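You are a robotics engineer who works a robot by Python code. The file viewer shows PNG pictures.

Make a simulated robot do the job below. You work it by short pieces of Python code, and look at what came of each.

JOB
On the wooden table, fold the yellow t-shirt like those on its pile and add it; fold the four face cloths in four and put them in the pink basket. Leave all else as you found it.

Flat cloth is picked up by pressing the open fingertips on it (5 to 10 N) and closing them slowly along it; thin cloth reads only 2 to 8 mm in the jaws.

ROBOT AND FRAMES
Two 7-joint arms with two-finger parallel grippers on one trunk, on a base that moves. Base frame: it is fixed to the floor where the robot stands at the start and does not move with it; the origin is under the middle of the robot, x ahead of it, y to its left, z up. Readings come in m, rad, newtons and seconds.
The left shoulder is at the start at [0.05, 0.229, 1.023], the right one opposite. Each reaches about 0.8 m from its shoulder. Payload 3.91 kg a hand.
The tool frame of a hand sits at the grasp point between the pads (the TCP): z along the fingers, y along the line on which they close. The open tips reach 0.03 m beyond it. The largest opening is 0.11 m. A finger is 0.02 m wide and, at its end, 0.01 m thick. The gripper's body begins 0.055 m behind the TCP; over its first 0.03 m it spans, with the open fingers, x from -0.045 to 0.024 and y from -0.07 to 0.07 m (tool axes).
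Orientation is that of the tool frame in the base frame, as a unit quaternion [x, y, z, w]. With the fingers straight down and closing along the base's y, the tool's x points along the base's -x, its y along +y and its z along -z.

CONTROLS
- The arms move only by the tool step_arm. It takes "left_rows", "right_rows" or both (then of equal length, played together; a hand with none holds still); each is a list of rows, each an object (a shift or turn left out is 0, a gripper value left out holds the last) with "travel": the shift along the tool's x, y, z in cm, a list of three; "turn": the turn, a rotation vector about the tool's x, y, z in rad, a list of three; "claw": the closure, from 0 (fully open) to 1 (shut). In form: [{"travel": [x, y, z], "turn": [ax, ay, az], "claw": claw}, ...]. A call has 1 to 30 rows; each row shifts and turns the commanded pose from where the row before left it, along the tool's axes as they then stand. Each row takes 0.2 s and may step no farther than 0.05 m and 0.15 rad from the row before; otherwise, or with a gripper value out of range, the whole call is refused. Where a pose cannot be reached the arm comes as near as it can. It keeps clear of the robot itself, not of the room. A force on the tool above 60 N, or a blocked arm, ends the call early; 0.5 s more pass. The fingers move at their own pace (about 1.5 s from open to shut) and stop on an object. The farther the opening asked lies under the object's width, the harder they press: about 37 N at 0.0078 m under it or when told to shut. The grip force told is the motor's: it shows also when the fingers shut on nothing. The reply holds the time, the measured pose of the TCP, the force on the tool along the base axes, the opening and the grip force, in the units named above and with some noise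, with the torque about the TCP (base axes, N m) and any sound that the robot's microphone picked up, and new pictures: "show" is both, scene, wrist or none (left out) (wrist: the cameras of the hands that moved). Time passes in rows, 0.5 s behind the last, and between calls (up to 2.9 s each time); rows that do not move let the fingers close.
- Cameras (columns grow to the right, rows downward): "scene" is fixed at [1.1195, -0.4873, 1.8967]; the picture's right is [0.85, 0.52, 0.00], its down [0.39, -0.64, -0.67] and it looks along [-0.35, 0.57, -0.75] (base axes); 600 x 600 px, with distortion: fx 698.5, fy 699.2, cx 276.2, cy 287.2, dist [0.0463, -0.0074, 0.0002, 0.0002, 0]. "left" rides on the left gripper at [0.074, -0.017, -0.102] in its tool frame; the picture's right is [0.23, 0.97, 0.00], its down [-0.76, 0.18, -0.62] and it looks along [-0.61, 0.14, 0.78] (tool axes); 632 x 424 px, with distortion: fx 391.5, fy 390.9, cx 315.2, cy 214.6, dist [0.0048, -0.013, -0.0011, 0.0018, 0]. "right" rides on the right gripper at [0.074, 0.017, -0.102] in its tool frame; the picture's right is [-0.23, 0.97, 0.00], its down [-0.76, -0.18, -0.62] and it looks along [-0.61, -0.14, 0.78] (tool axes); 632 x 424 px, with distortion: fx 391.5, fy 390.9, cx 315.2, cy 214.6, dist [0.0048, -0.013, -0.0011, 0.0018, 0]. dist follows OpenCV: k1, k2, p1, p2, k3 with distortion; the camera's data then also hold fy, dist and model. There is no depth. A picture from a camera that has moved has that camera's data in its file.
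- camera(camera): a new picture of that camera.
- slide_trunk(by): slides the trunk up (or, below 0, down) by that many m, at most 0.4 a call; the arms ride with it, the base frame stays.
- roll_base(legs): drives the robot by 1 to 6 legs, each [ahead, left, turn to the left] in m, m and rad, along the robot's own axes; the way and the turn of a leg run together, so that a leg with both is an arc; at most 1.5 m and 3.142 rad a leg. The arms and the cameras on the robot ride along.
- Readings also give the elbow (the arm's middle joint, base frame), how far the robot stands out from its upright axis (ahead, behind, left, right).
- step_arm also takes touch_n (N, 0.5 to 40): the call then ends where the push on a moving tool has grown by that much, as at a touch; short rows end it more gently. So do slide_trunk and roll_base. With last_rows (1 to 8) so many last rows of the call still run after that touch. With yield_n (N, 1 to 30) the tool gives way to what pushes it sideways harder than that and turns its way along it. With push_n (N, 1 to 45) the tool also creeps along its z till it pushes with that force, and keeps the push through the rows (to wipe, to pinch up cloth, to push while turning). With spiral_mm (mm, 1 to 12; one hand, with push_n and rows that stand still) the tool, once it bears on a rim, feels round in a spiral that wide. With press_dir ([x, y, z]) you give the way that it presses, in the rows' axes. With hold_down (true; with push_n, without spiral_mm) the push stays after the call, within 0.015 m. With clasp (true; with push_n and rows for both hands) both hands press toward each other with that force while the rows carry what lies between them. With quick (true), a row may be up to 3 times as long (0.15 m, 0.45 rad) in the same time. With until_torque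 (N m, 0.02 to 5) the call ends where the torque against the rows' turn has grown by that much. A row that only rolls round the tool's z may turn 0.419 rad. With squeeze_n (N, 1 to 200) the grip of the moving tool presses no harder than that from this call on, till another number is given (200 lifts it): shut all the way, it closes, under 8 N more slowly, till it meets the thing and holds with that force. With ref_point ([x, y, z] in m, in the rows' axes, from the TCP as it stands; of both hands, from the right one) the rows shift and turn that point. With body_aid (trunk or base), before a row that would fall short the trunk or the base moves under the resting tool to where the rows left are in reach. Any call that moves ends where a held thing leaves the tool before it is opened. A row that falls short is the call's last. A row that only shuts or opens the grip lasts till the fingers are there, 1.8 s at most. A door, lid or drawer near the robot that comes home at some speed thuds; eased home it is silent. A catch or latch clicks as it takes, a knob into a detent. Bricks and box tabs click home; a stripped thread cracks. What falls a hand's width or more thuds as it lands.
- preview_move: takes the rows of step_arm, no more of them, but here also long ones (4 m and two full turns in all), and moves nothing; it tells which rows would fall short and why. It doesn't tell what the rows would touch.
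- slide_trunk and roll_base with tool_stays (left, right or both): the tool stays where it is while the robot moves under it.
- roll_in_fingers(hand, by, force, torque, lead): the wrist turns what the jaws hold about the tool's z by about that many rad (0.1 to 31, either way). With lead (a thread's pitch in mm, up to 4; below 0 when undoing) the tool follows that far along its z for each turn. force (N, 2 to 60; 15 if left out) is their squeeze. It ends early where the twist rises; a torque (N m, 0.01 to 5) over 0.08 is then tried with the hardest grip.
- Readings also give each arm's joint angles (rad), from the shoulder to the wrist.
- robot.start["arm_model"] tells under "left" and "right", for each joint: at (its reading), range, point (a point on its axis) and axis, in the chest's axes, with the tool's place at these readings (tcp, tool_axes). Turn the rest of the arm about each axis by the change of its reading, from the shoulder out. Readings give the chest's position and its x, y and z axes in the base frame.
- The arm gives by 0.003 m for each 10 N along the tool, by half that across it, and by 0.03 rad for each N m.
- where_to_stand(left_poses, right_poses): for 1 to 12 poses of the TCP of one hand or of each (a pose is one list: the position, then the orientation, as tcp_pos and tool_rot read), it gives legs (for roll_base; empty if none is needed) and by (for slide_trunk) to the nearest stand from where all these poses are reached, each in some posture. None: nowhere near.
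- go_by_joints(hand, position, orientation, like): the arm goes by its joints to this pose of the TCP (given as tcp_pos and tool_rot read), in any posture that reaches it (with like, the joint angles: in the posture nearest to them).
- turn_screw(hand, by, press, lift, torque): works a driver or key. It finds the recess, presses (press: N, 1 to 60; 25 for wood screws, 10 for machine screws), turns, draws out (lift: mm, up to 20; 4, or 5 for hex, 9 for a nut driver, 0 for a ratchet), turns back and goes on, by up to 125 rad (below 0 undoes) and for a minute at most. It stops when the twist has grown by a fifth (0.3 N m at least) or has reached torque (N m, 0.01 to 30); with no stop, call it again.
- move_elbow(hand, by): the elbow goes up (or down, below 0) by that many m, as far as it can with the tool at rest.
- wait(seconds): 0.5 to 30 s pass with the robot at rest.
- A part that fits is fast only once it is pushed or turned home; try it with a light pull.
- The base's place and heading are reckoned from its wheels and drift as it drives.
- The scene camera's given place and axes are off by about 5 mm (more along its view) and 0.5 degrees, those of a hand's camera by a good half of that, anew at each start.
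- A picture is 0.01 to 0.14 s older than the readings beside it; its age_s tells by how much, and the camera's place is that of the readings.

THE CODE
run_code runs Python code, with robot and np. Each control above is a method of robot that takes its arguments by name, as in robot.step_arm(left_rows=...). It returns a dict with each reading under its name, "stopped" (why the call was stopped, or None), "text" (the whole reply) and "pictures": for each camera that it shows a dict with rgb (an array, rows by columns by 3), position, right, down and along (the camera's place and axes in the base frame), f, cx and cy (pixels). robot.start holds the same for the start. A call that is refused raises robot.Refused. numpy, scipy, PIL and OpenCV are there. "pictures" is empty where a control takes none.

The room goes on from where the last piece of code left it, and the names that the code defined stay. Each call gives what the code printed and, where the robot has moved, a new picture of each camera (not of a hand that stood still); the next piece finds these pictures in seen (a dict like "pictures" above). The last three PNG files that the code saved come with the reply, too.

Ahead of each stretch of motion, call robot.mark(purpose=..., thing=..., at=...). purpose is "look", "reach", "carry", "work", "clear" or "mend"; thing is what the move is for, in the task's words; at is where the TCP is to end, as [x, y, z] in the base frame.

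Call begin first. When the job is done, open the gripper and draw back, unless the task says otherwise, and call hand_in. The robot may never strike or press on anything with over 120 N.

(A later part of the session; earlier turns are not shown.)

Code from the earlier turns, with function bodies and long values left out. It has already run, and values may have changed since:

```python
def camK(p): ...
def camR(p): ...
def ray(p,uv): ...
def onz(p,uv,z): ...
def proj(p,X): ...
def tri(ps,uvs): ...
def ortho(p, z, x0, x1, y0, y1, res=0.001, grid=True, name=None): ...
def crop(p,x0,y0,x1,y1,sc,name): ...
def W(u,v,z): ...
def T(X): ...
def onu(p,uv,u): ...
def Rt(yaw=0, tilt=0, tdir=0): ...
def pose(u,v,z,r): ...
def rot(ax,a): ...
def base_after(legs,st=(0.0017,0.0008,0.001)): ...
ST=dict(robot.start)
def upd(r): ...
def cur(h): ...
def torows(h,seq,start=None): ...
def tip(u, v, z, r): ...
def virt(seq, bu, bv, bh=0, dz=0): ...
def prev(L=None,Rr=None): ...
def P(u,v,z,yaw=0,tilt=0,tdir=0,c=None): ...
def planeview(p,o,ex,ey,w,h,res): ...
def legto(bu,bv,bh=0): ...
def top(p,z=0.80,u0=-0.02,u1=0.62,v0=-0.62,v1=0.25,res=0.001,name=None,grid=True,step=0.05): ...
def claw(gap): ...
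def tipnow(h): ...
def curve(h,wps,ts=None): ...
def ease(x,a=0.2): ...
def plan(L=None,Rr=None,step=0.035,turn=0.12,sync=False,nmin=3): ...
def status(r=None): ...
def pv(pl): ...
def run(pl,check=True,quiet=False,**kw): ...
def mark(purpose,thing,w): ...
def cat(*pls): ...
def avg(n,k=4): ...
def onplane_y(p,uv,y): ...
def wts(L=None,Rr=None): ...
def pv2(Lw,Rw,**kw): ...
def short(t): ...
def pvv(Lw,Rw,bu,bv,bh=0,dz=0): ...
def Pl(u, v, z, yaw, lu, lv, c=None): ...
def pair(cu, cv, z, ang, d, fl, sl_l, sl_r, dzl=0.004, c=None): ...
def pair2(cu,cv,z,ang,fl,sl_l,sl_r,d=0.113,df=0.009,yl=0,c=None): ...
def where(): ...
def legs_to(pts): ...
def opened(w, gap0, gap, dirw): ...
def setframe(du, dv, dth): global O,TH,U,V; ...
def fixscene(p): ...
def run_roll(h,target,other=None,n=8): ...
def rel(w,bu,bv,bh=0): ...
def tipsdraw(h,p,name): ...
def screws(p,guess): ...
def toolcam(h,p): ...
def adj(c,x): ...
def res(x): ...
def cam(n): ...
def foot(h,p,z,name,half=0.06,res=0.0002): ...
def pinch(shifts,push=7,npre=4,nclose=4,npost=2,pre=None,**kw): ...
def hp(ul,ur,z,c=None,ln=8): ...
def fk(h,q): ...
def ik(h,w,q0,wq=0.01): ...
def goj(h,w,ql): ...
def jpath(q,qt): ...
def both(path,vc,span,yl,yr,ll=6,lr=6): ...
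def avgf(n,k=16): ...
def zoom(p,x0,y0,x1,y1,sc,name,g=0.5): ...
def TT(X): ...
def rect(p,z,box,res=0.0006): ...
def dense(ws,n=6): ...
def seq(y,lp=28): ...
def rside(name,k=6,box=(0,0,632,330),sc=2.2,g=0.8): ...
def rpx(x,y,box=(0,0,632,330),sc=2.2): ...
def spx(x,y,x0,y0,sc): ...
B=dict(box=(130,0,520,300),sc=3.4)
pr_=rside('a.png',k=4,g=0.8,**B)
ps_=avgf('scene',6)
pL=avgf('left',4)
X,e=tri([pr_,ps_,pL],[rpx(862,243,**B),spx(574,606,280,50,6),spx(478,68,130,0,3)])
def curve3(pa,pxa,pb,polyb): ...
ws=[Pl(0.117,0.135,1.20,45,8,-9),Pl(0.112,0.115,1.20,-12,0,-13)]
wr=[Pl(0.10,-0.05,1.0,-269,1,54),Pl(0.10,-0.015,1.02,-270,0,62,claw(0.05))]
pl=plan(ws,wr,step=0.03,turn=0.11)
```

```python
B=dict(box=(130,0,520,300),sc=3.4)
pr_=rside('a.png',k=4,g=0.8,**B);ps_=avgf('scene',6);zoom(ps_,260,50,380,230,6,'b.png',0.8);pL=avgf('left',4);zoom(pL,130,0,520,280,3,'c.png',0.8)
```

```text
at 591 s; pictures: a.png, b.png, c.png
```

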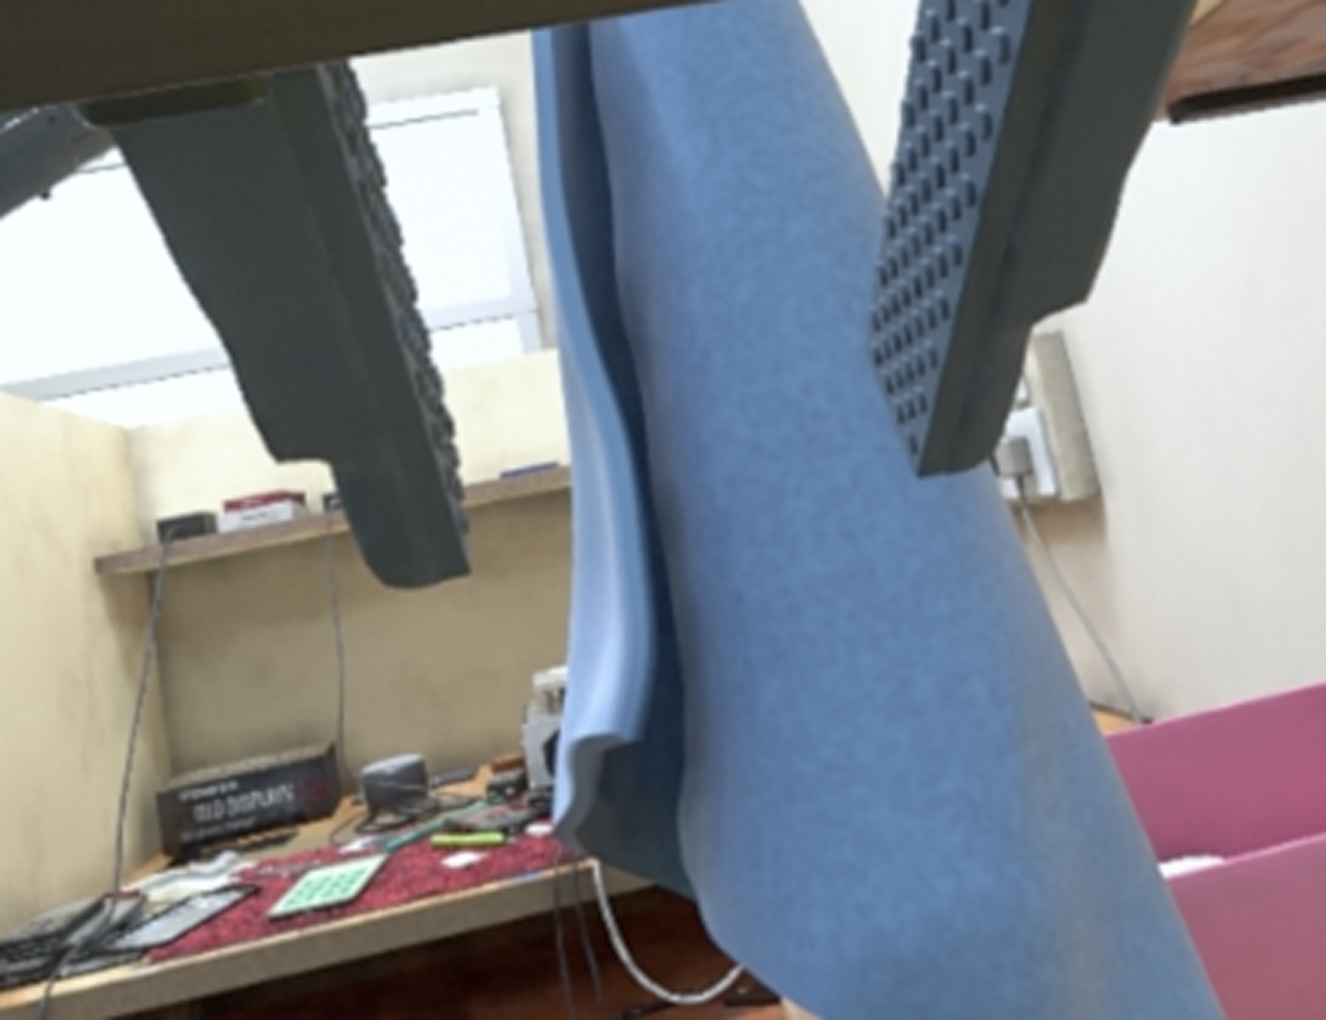

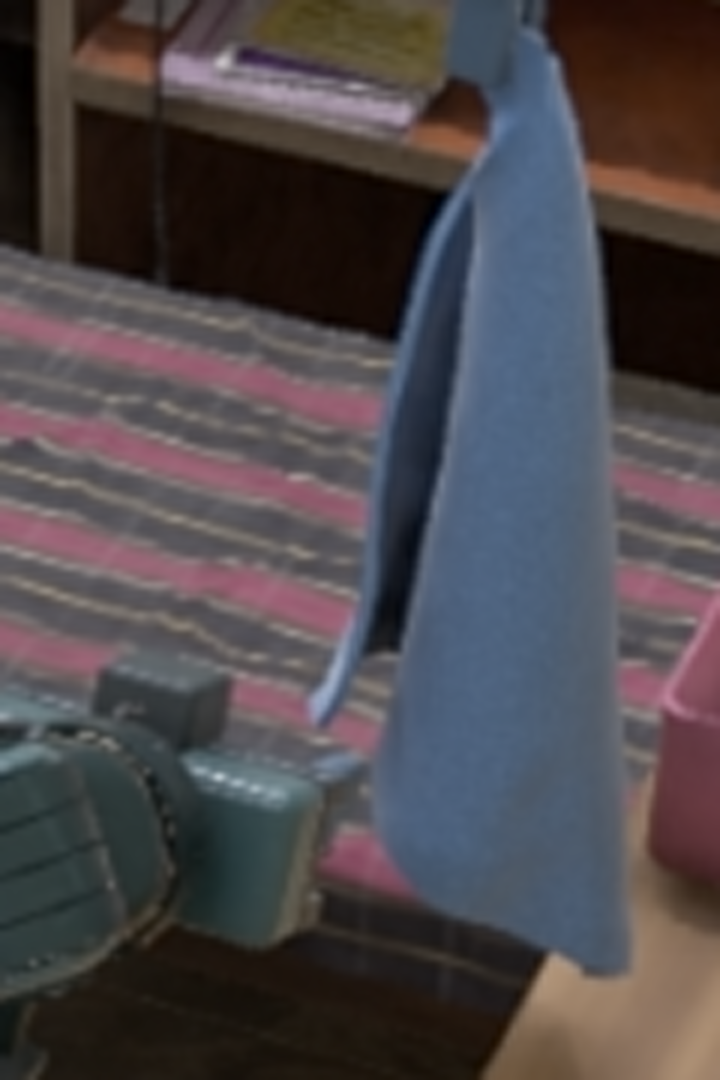

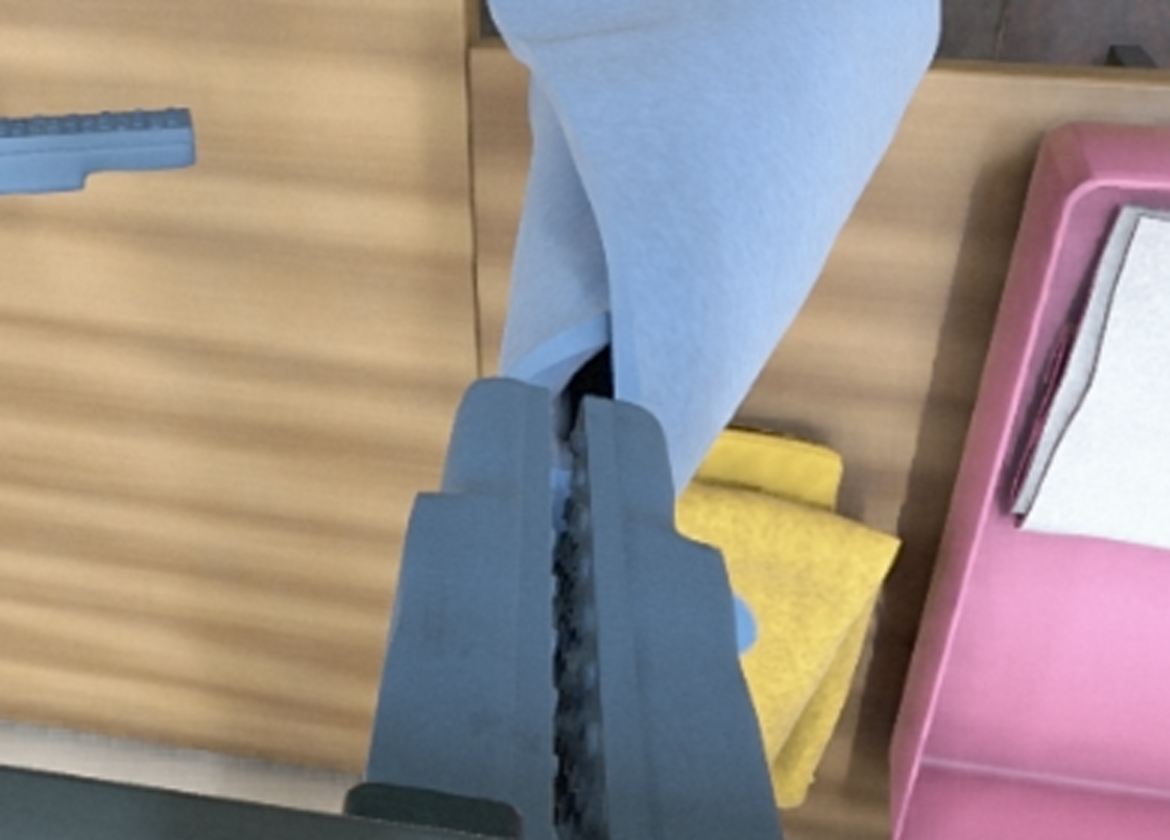

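```python
X,e=tri([pr_,ps_],[rpx(630,740,**B),spx(318,722,260,50,6)]);print(TT(X),e)
print('up edge');curve3(pr_,[rpx(*q,**B) for q in[(640,660),(635,520),(610,400),(570,270)]],ps_,[spx(*q,260,50,6) for q in[(322,715),(355,650),(372,590),(378,500),(392,380),(412,290)]])
print('body');curve3(pr_,[rpx(*q,**B) for q in[(682,800),(680,680)]],ps_,[spx(*q,260,50,6) for q in[(400,880),(377,800),(385,720),(410,600)]])
```

```text
[0.089  0.0654 0.9778] [array([1.3, 0.4]), array([0.3, 0.3])]
up edge
[0.0935 0.0555 0.9909] 0.0
[0.0985 0.0752 1.0136] 0.0
[0.0988 0.0834 1.037 ] 0.1
[0.0966 0.0913 1.0651] 0.2
body
[0.0987 0.1087 0.9575] 0.0
[0.1026 0.104  0.9809] 0.2
at 591 s; pictures: none, as the robot has not moved
```

```python
wr=[Pl(0.092,0.04,0.999,-270,0,62,claw(0.034)),Pl(0.091,0.084,0.976,-270,0,62,claw(0.034))]
pl=plan(None,wr,step=0.022);print(len(pl['right']),pv(pl)[:300])
mark('mend','blue face cloth',wr[-1]);run(pl)
pr_=rside('a.png',k=4,g=0.7,**B);ps_=avgf('scene',6);zoom(ps_,280,120,370,210,9,'b.png',0.8);pL=avgf('left',4);zoom(pL,200,0,420,120,5,'c.png',0.8)
```

```text
7 every row is in reach
left tip [0.112  0.1146 1.2   ] F [-0.1, -0.1, -0.4] gap 0.0026 grip 37.1 q [2.22, 0.56, -1.49, 1.37, -0.95, 1.87, -2.26] elb [-0.03  0.38  1.26]
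right tip [0.0903 0.0838 0.9757] F [-0.3, -0.2, 1.1] gap 0.0346 grip 0.0 q [1.69, 0.56, -1.78, 1.85, -0.72, 0.48, 2.23] elb [-0.04 -0.38  1.13]
t 592.8 stopped: None
  > right joints allow a turn about the tool's z of: [2.094, -5.585]
  > stops so far: 1
at 595 s; pictures: scene, right, a.png, b.png, c.png
```

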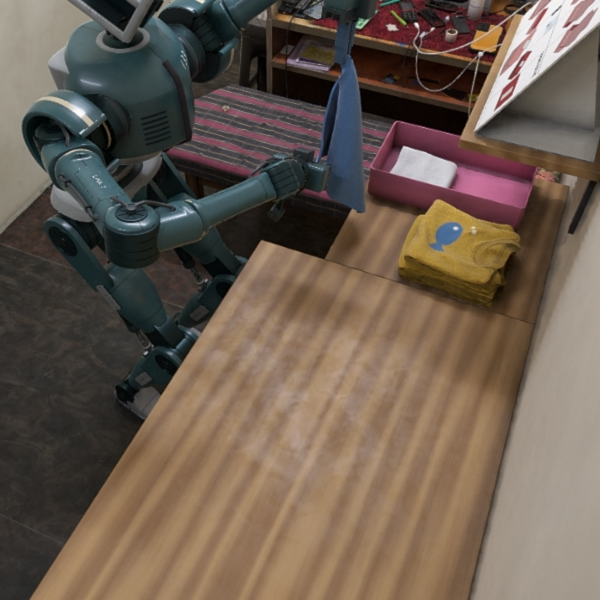

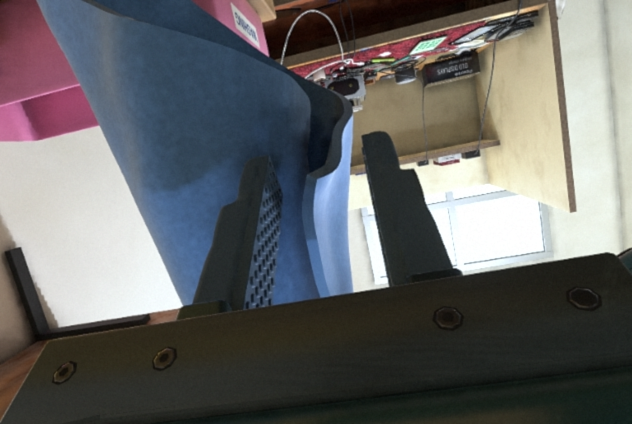

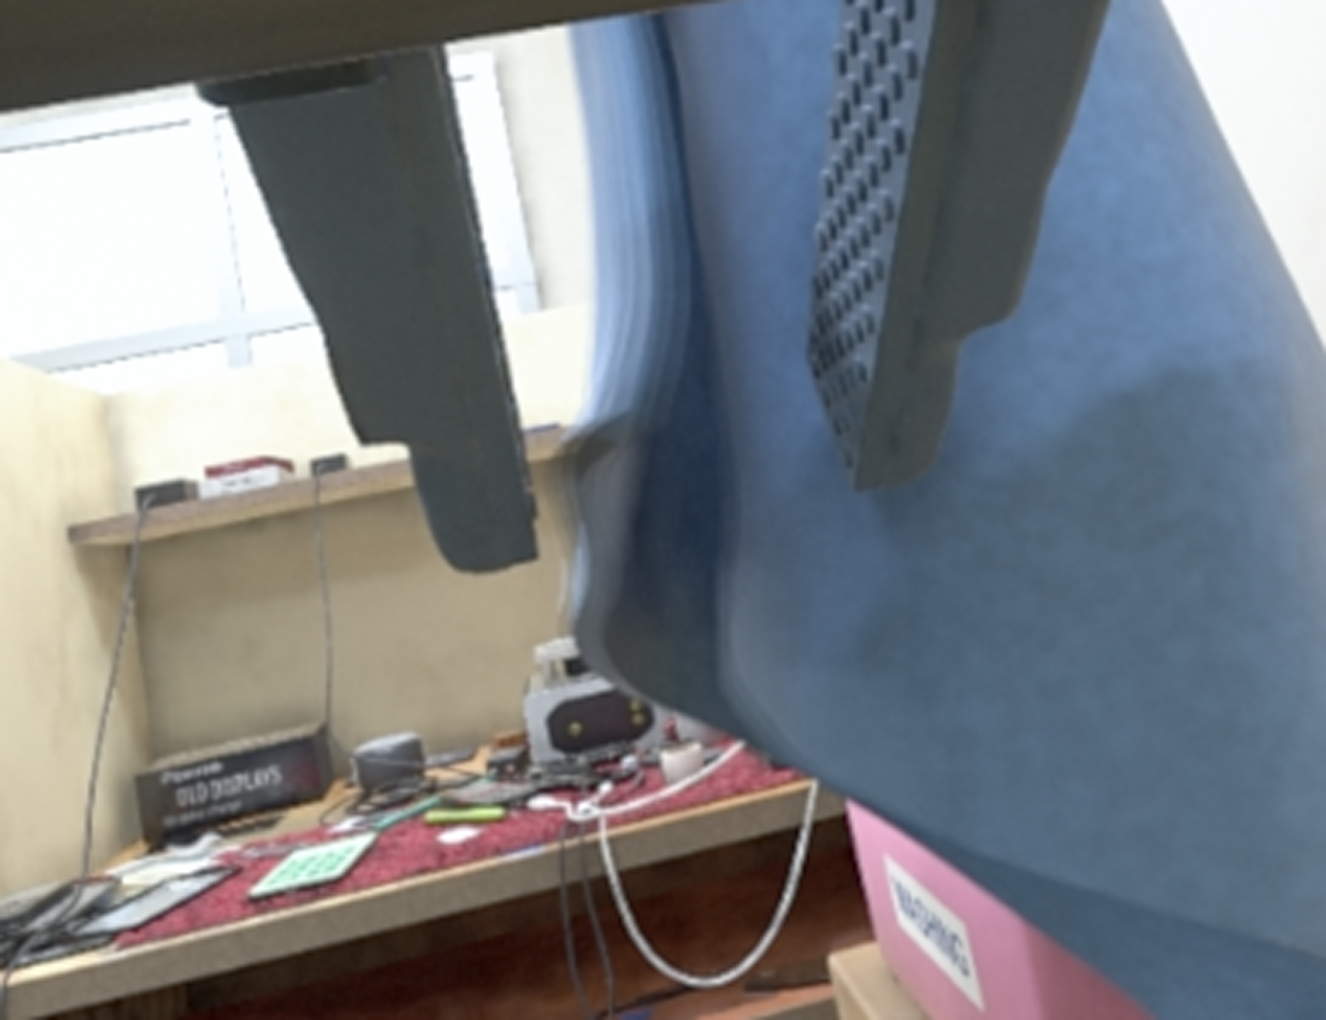

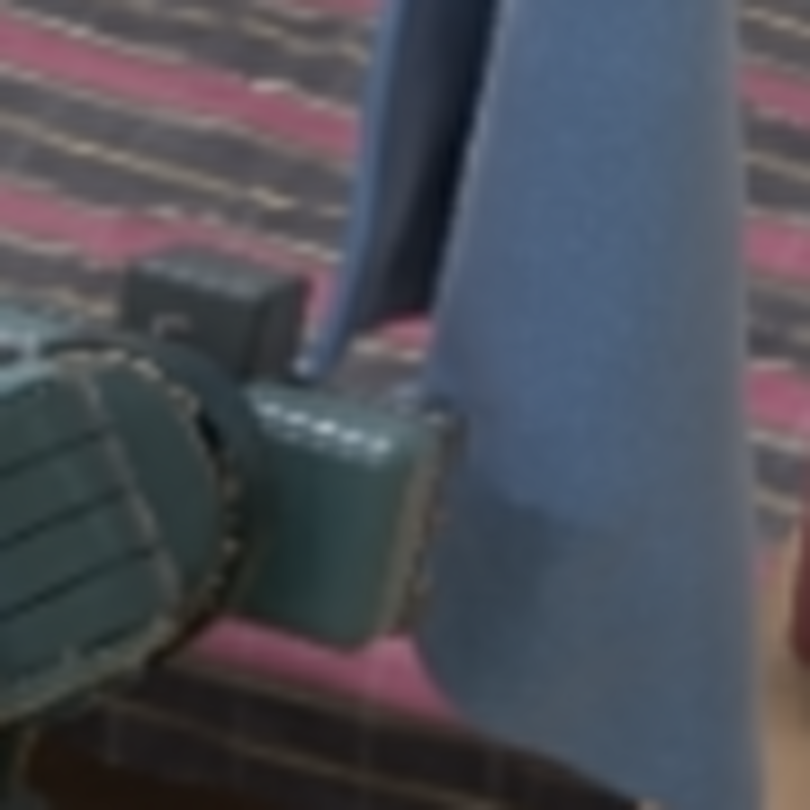

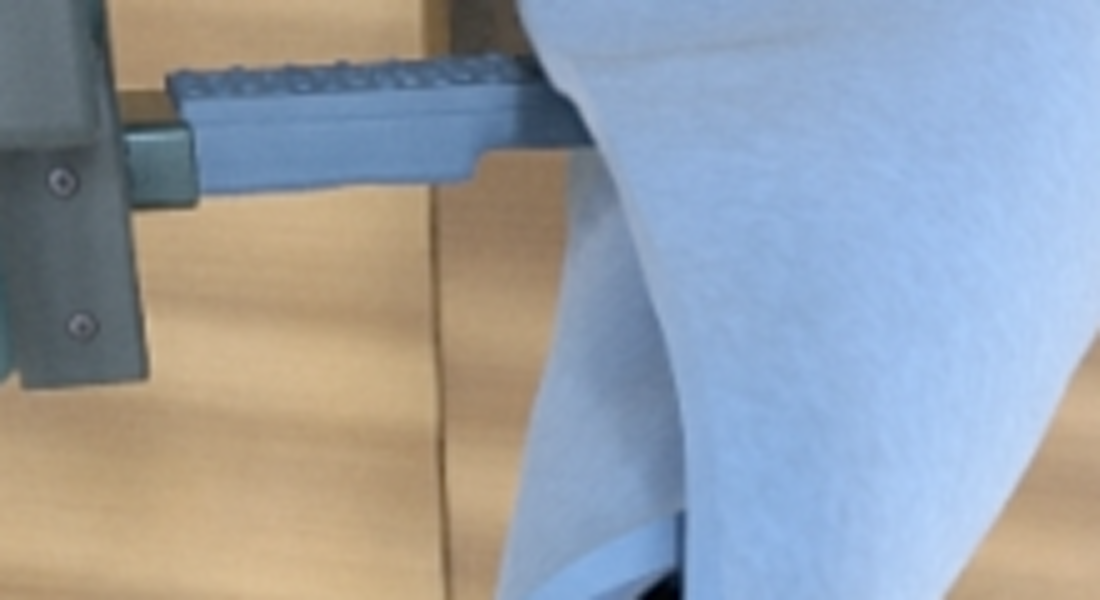

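```python
w=Pl(0.089,0.083,0.9765,-270,0,62)
run({'right':[(w[0],w[1],claw(0.018)),(w[0],w[1],1.0),(w[0],w[1],1.0),(w[0],w[1],1.0),(w[0],w[1],1.0)]})
pr_=rside('a.png',k=3,g=0.7,**B);pL=avgf('left',3);zoom(pL,200,0,420,120,5,'c.png',0.8)
```

```text
left tip [0.112  0.1147 1.2   ] F [-0.1, -0.2, -0.3] gap 0.0026 grip 37.0 q [2.22, 0.56, -1.49, 1.37, -0.95, 1.87, -2.26] elb [-0.03  0.38  1.26]
right tip [0.0893 0.0834 0.9766] F [-0.1, 0.1, 1.3] gap 0.0027 grip 37.3 q [1.7, 0.57, -1.78, 1.86, -0.72, 0.48, 2.24] elb [-0.04 -0.38  1.13]
t 597.4 stopped: None
  > right joints allow a turn about the tool's z of: [2.094, -5.585]
  > stops so far: 1
at 599 s; pictures: scene, right, a.png, c.png
```

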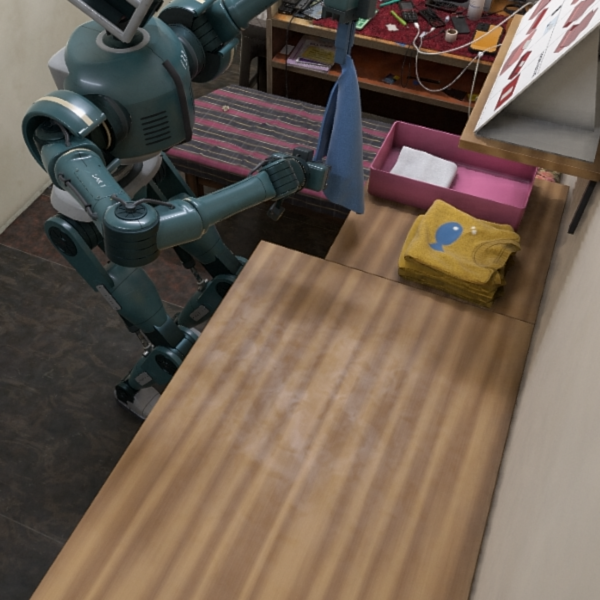

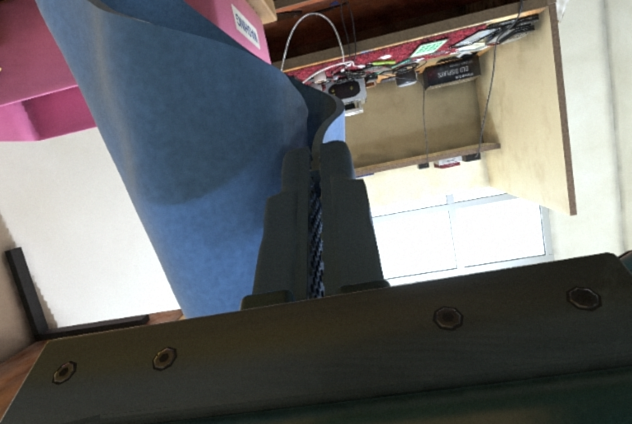

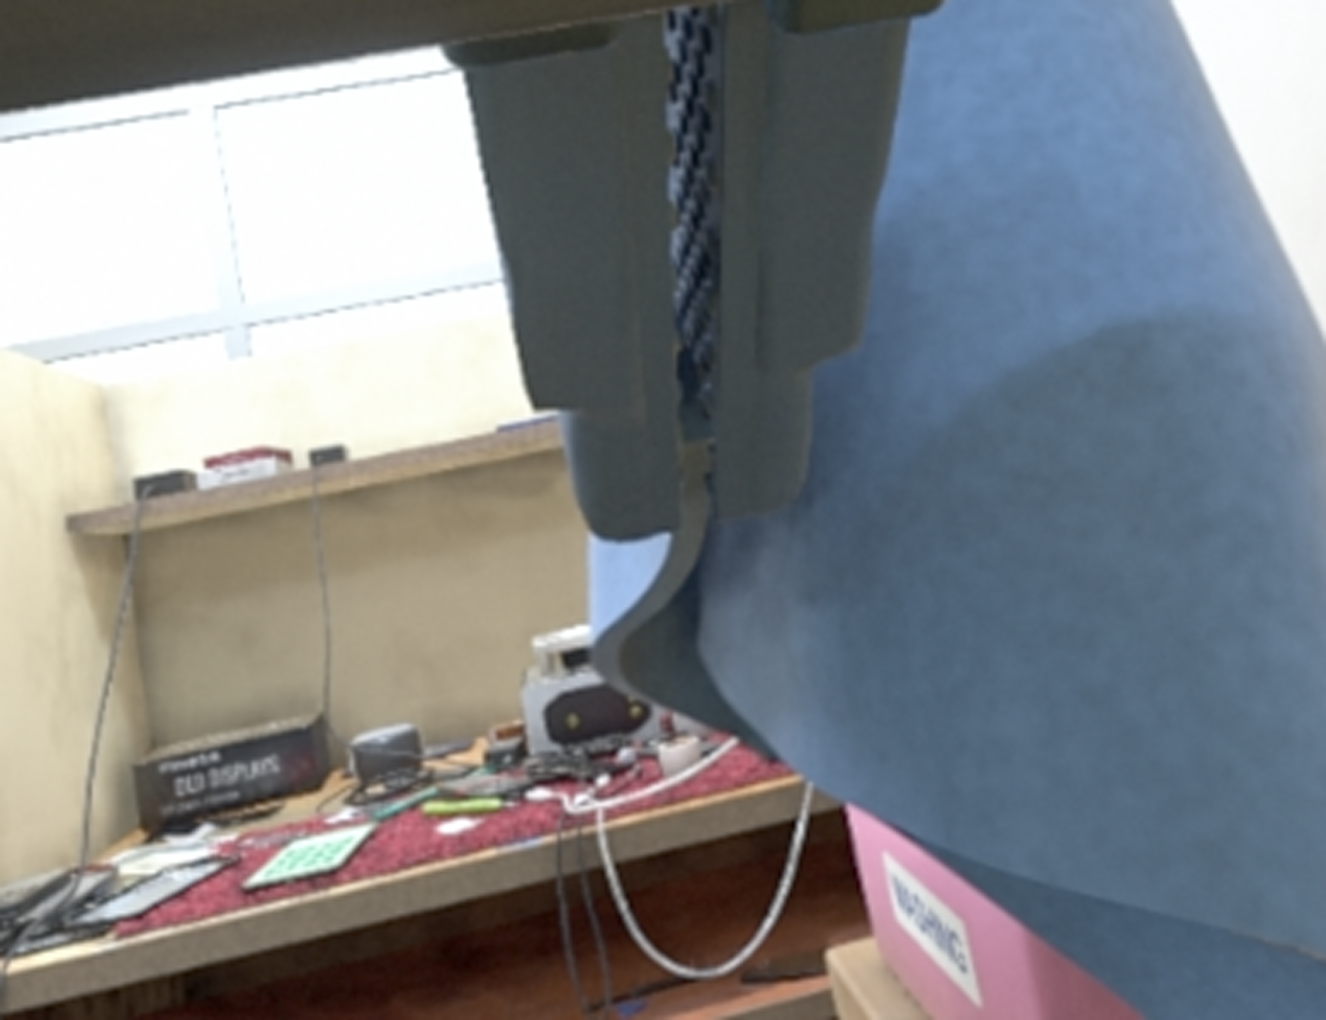

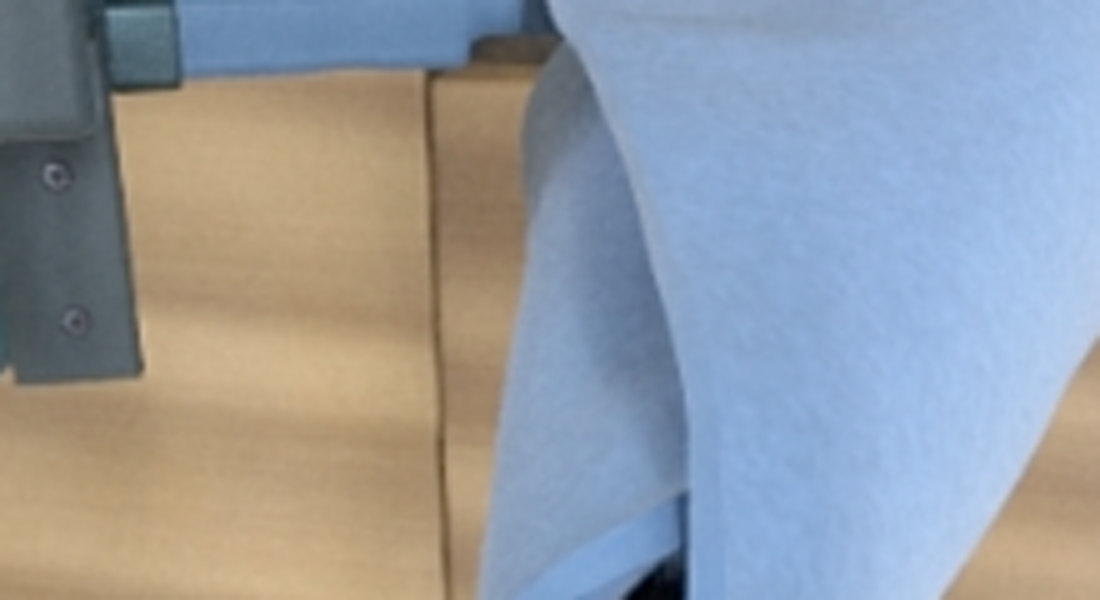

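```python
def bothb(path,vc,span): return both(path,vc,span,90,-270,40,6)
path=[(-0.01,1.10,12),(-0.04,0.99,8),(0.03,0.945,6),(0.15,0.92,6),(0.265,0.915,8),(0.18,0.868,18),(0.11,0.825,25)]
for bu,bv in[(-0.33,-0.16),(-0.36,-0.16),(-0.36,-0.20),(-0.39,-0.16)]:
    L,Rr=bothb(path,-0.18,0.24)
    print(bu,bv,short(pvv(L,Rr,bu,bv,0,0.075)))
L1=[Pl(0.10,0.135,1.17,35,6,-25),Pl(0.075,0.135,1.125,90,10,-40)]
R1=[Pl(0.08,-0.015,1.01,-270,5,38),Pl(0.06,-0.092,1.12,-270,10,6)]
pl=plan(L1,R1,step=0.03,turn=0.11,sync=True);print(len(pl['left']),pv(pl)[:300])
tp=lambda s:s[0]+s[1].apply([0,0,0.025])
print(np.round([np.linalg.norm(tp(a)-tp(b)) for a,b in zip(pl['left'],pl['right'])],3))
```

```text
-0.33 -0.16 left : row 2 (row 2: joint 4 at its end (1 is at the shoulder); short by 0.01 m and 0.0 rad; another posture of the arm reaches the last pose; with b
-0.36 -0.16 every row is in reach
-0.36 -0.2 every row is in reach
-0.39 -0.16 every row is in reach
21 every row is in reach
[0.23  0.229 0.229 0.228 0.227 0.226 0.225 0.225 0.225 0.224 0.223 0.222
 0.222 0.221 0.222 0.223 0.225 0.227 0.229 0.231 0.231]
at 599 s; pictures: scene
```

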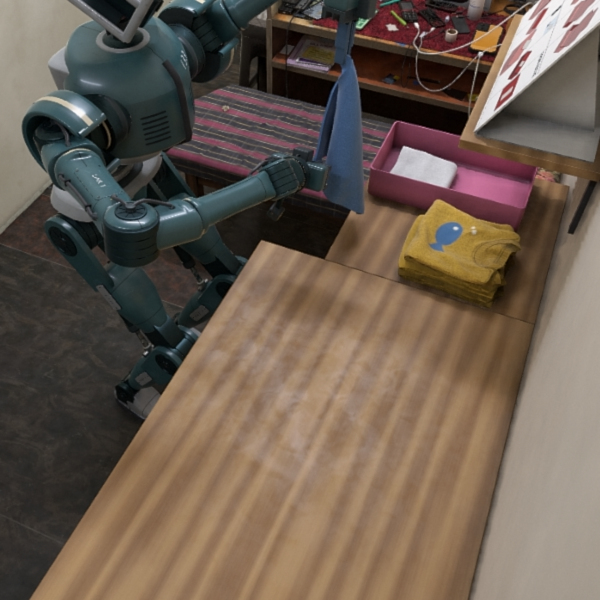

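```python
mark('mend','blue face cloth',L1[-1]);run(pl)
ps_=avgf('scene',3);zoom(ps_,200,60,400,280,4.5,'b.png',0.8)
```

```text
left tip [0.0744 0.1335 1.125 ] F [0.4, -5.8, 0.9] gap 0.0026 grip 37.2 q [2.27, 1.12, -1.72, 2.02, -0.86, 1.18, -0.56] elb [-0.12  0.51  1.19]
right tip [ 0.0604 -0.0916  1.1196] F [-0.4, 5.9, -0.5] gap 0.0027 grip 37.1 q [2.57, 0.53, -2.0, 1.8, -0.82, 1.38, 2.58] elb [-0.15 -0.36  1.32]
t 603.4 stopped: None
  > left joints allow a turn about the tool's z of: [2.443, -3.84]
  > right joints allow a turn about the tool's z of: [0.873, -5.76]
  > stops so far: 1
at 604 s; pictures: scene, right, left, b.png
```

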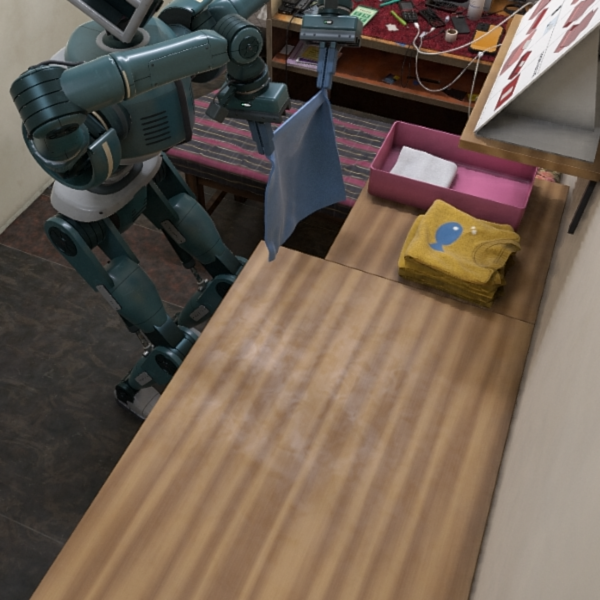

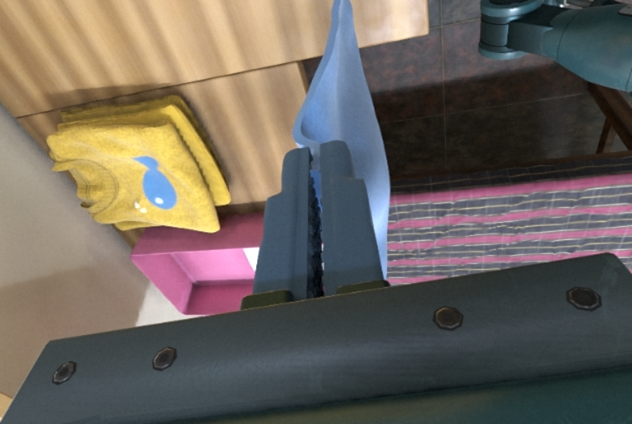

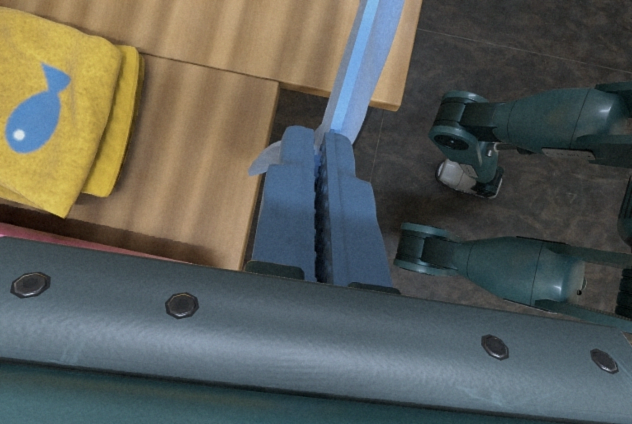

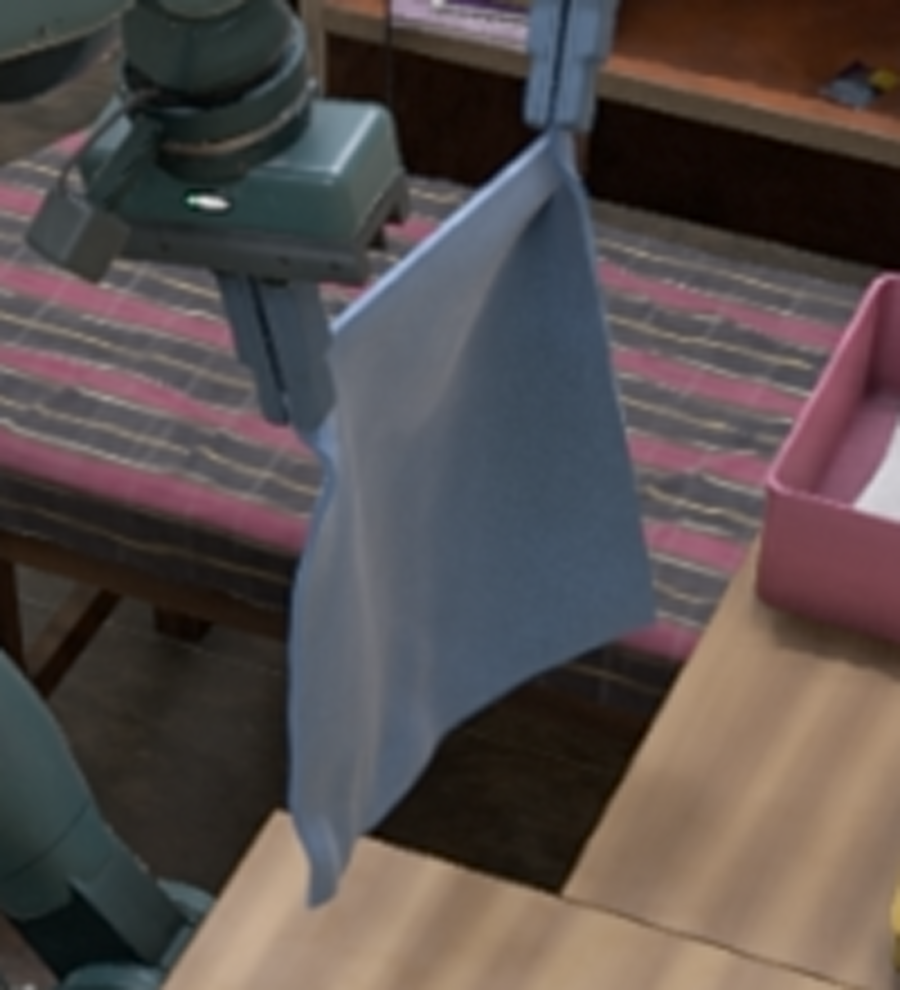

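```python
run(plan([Pl(0.068,0.1275,1.125,90,10,-40)],[Pl(0.066,-0.0916,1.12,-270,10,6)],step=0.01),quiet=True);print(ST['left_wrist_force'])
L,Rr=bothb([(-0.03,1.07,10),(-0.04,0.99,8),(0.03,0.945,6),(0.15,0.92,6),(0.255,0.915,8)],-0.18,0.219)
mark('mend','blue face cloth',L[-1])
r=upd(robot.roll_base(legs=legs_to([(-0.36,-0.16,0)])));print(where(),r['stopped'])
pl=plan(L,Rr,step=0.03,turn=0.11,sync=True);print(len(pl['left']),pv(pl)[:300])
tp=lambda s:s[0]+s[1].apply([0,0,0.03])
print(np.round([np.linalg.norm(tp(a)-tp(b)) for a,b in zip(pl['left'],pl['right'])],3))
run(pl)
ps_=avgf('scene',4);top(ps_,z=0.803,u0=-0.03,u1=0.35,v0=-0.38,v1=0.03,res=0.0005,name='a.png')
```

```text
[0.4, -2.5, 0.4]
(array([-0.355, -0.159]), 0.2) None
25 every row is in reach
[0.221 0.221 0.22  0.22  0.219 0.219 0.219 0.219 0.219 0.219 0.219 0.219
 0.219 0.219 0.219 0.219 0.219 0.219 0.219 0.219 0.219 0.219 0.219 0.219
 0.219]
left tip [ 0.2556 -0.0709  0.9188] F [0.0, -2.3, 0.6] gap 0.0026 grip 37.3 q [1.64, 0.55, -1.74, 1.14, -0.87, 1.01, -1.19] elb [-0.03  0.22  1.11]
right tip [ 0.255  -0.289   0.9141] F [-0.5, 2.1, 0.3] gap 0.0027 grip 37.2 q [1.92, 0.33, -2.14, 1.12, -1.06, 1.17, 2.2] elb [-0.02 -0.47  1.19]
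t 613.6 stopped: None
  > left joints allow a turn about the tool's z of: [1.92, -4.538]
  > right joints allow a turn about the tool's z of: [0.873, -5.236]
  > stops so far: 1
at 614 s; pictures: scene, right, left, a.png
```

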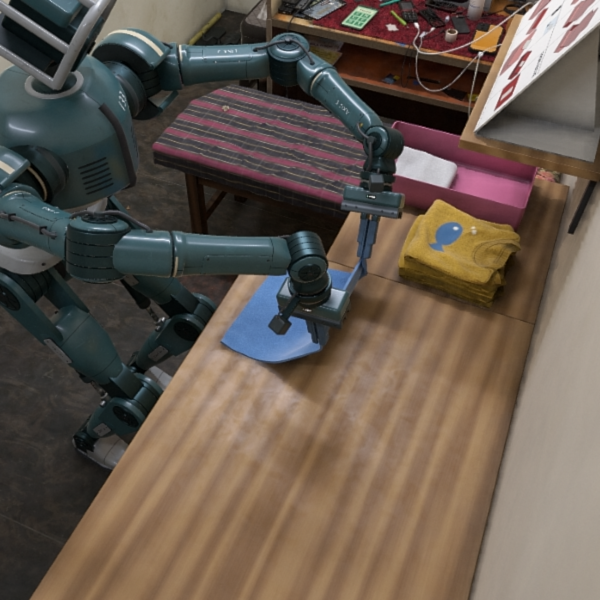

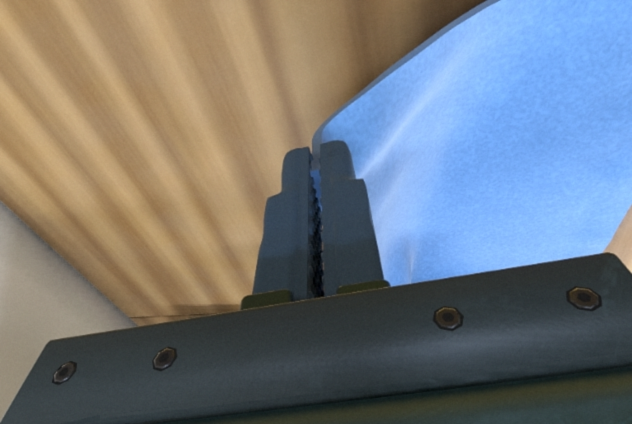

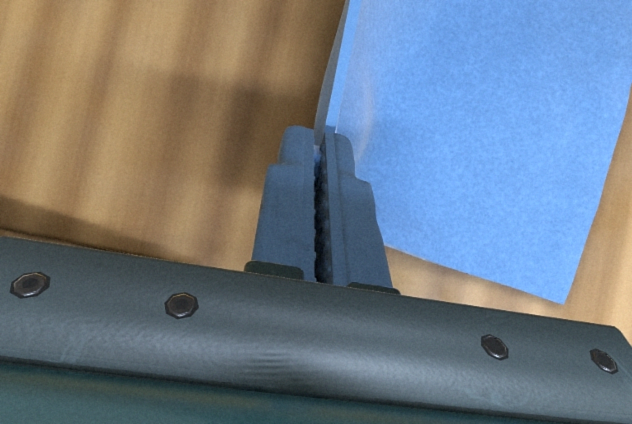

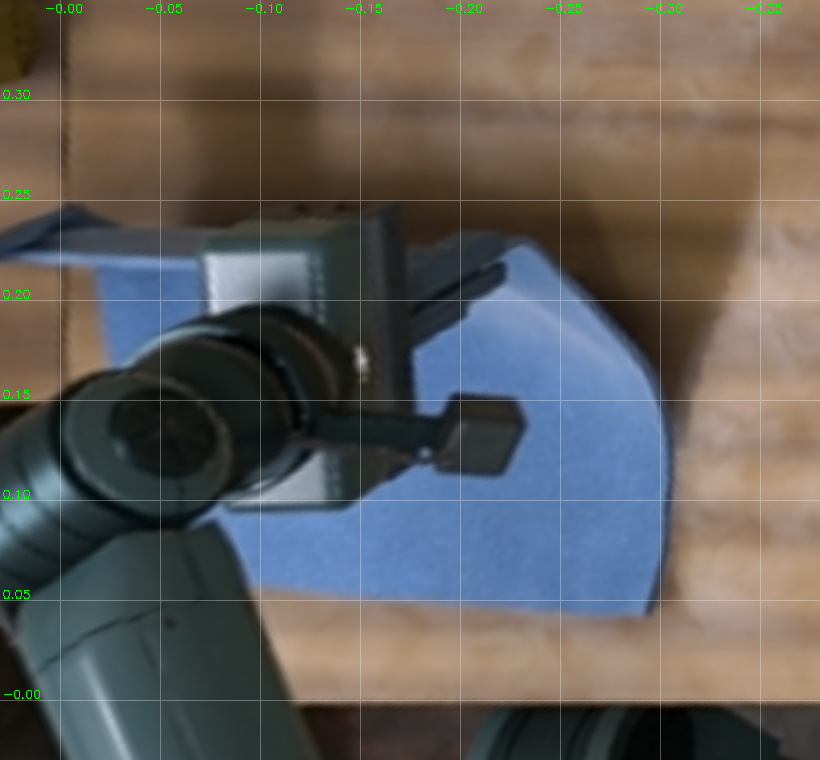

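```python
pL=cam('left');c=TT(onz(pL,np.array([[565,303.],[630,92]]),0.807)[0]);print(c,TT(onz(pL,np.array([[630,92.]]),0.807)[0]))
L=[Pl(0.225,-0.068,0.909,90,12,-40),Pl(0.16,-0.066,0.872,90,18,-40),Pl(0.095,-0.064,0.838,90,22,-40)]
Rr=[Pl(0.222,-0.286,0.905,-270,12,6),Pl(0.155,-0.284,0.868,-270,20,6),Pl(0.088,-0.282,0.834,-270,28,6)]
pl=plan(L,Rr,step=0.025,sync=True);print(len(pl['left']),pv(pl)[:300])
mark('work','blue face cloth',L[-1]);run(pl)
pL=avgf('left',3);pR=avgf('right',3)
top(pL,z=0.807,u0=0.0,u1=0.24,v0=-0.2,v1=0.02,res=0.0003,name='a.png',step=0.02);top(pR,z=0.803,u0=0.0,u1=0.24,v0=-0.34,v1=-0.12,res=0.0003,name='b.png',step=0.02)
```

```text
[ 0.072  -0.0317  0.807 ] [ 0.0557 -0.183   0.807 ]
10 every row is in reach
left tip [ 0.0935 -0.0646  0.838 ] F [0.2, -1.9, 0.5] gap 0.0026 grip 37.4 q [1.72, 0.94, -2.12, 2.08, -1.85, 0.36, -0.32] elb [-0.11  0.31  1.12]
right tip [ 0.0887 -0.2824  0.8335] F [-0.1, 1.7, 0.7] gap 0.0027 grip 36.9 q [1.27, 0.81, -1.5, 2.21, -2.3, 1.39, 3.01] elb [-0.09 -0.6   1.03]
t 616.1 stopped: None
  > left joints allow a turn about the tool's z of: [3.491, -3.491]
  > right joints allow a turn about the tool's z of: [0.698, -6.283]
  > stops so far: 1
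at 616 s; pictures: scene, right, left, a.png, b.png
```

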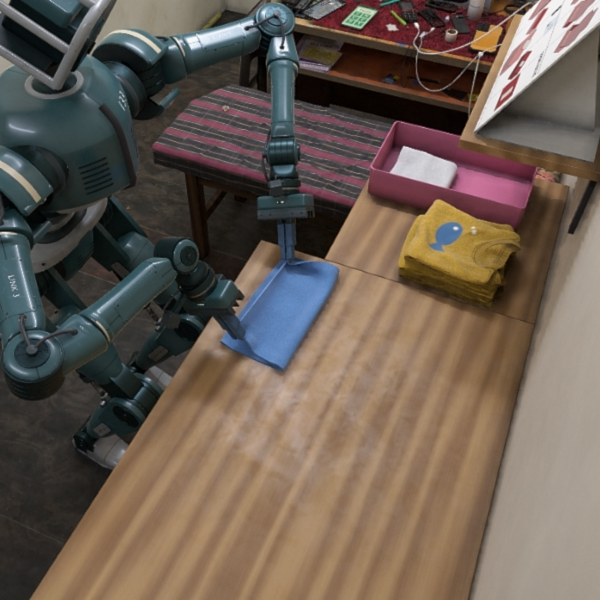

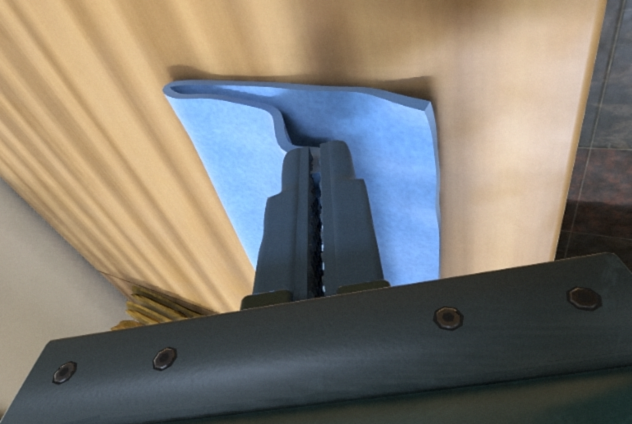

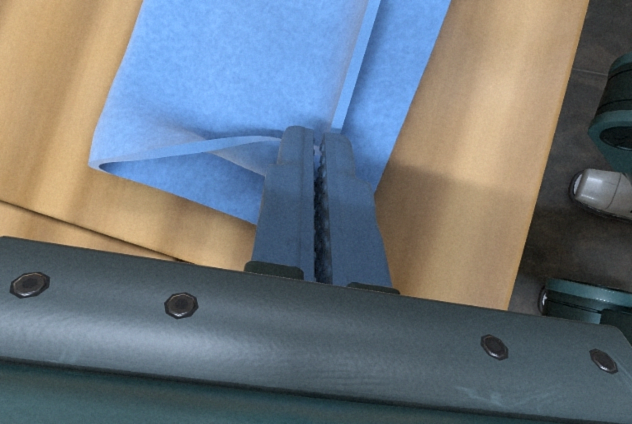

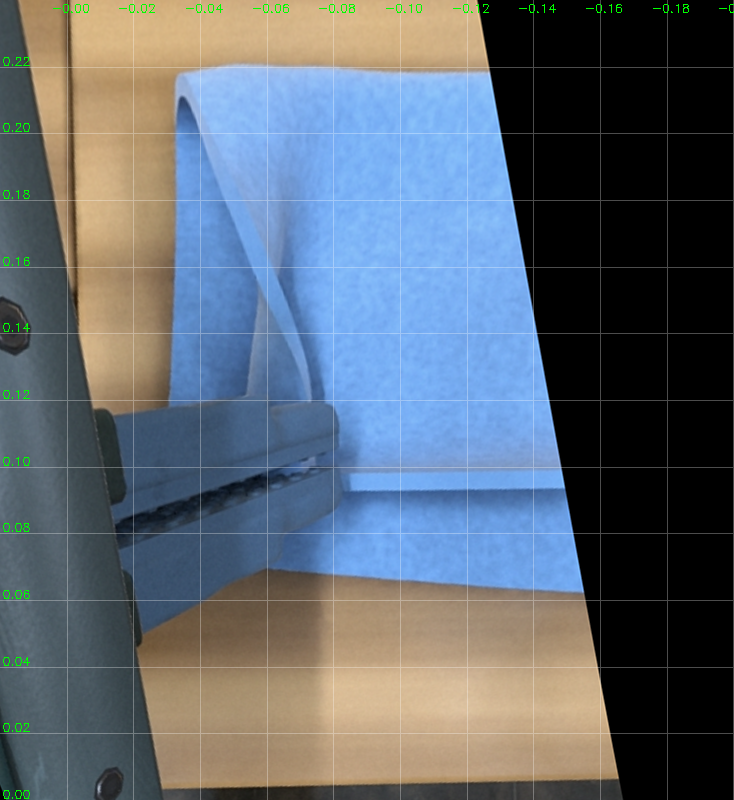

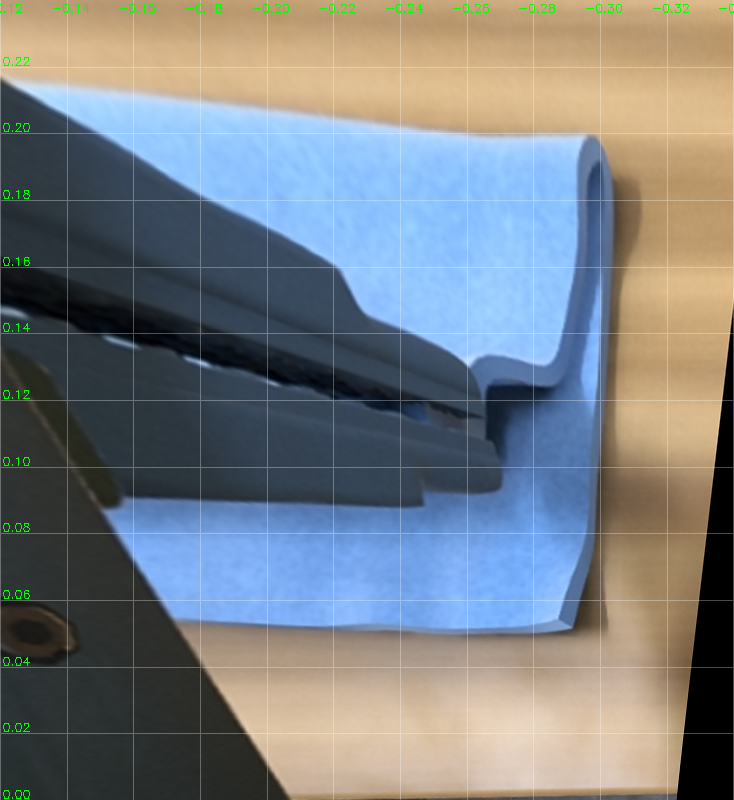

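```python
for lu,yr in((36,-270),(30,-270),(36,-262)):
    L=[Pl(0.085,-0.063,0.835,50,14,-48),Pl(0.076,-0.062,0.826,12,5,-55)]
    Rr=[Pl(0.079,-0.281,0.827,(-270+yr)/2,(28+lu)/2,6),Pl(0.07,-0.281,0.819,yr,lu,6)]
    pl=plan(L,Rr,step=0.025,turn=0.13,sync=True);t=pv(pl);print(len(pl['left']),t[:300])
    if 'every row' in t:break
run(pl)
pL=avgf('left',3);pR=avgf('right',3);ps_=avgf('scene',4);zoom(ps_,200,230,360,390,6,'b.png',0.8)
```

```text
13 every row is in reach
left tip [ 0.0761 -0.0611  0.8258] F [-0.4, -0.8, 0.8] gap 0.0026 grip 36.2 q [1.26, 1.02, -1.65, 1.86, -0.93, 0.63, -2.63] elb [-0.14  0.33  1.04]
right tip [ 0.0697 -0.281   0.8192] F [0.5, 0.2, 0.8] gap 0.0027 grip 37.7 q [0.99, 0.81, -1.36, 2.32, -2.62, 1.48, 3.01] elb [-0.11 -0.6   0.98]
t 619.2 stopped: None
  > left joints allow a turn about the tool's z of: [0.524, -6.283]
  > right joints allow a turn about the tool's z of: [0.524, -6.283]
  > stops so far: 1
at 619 s; pictures: scene, right, left, b.png
```

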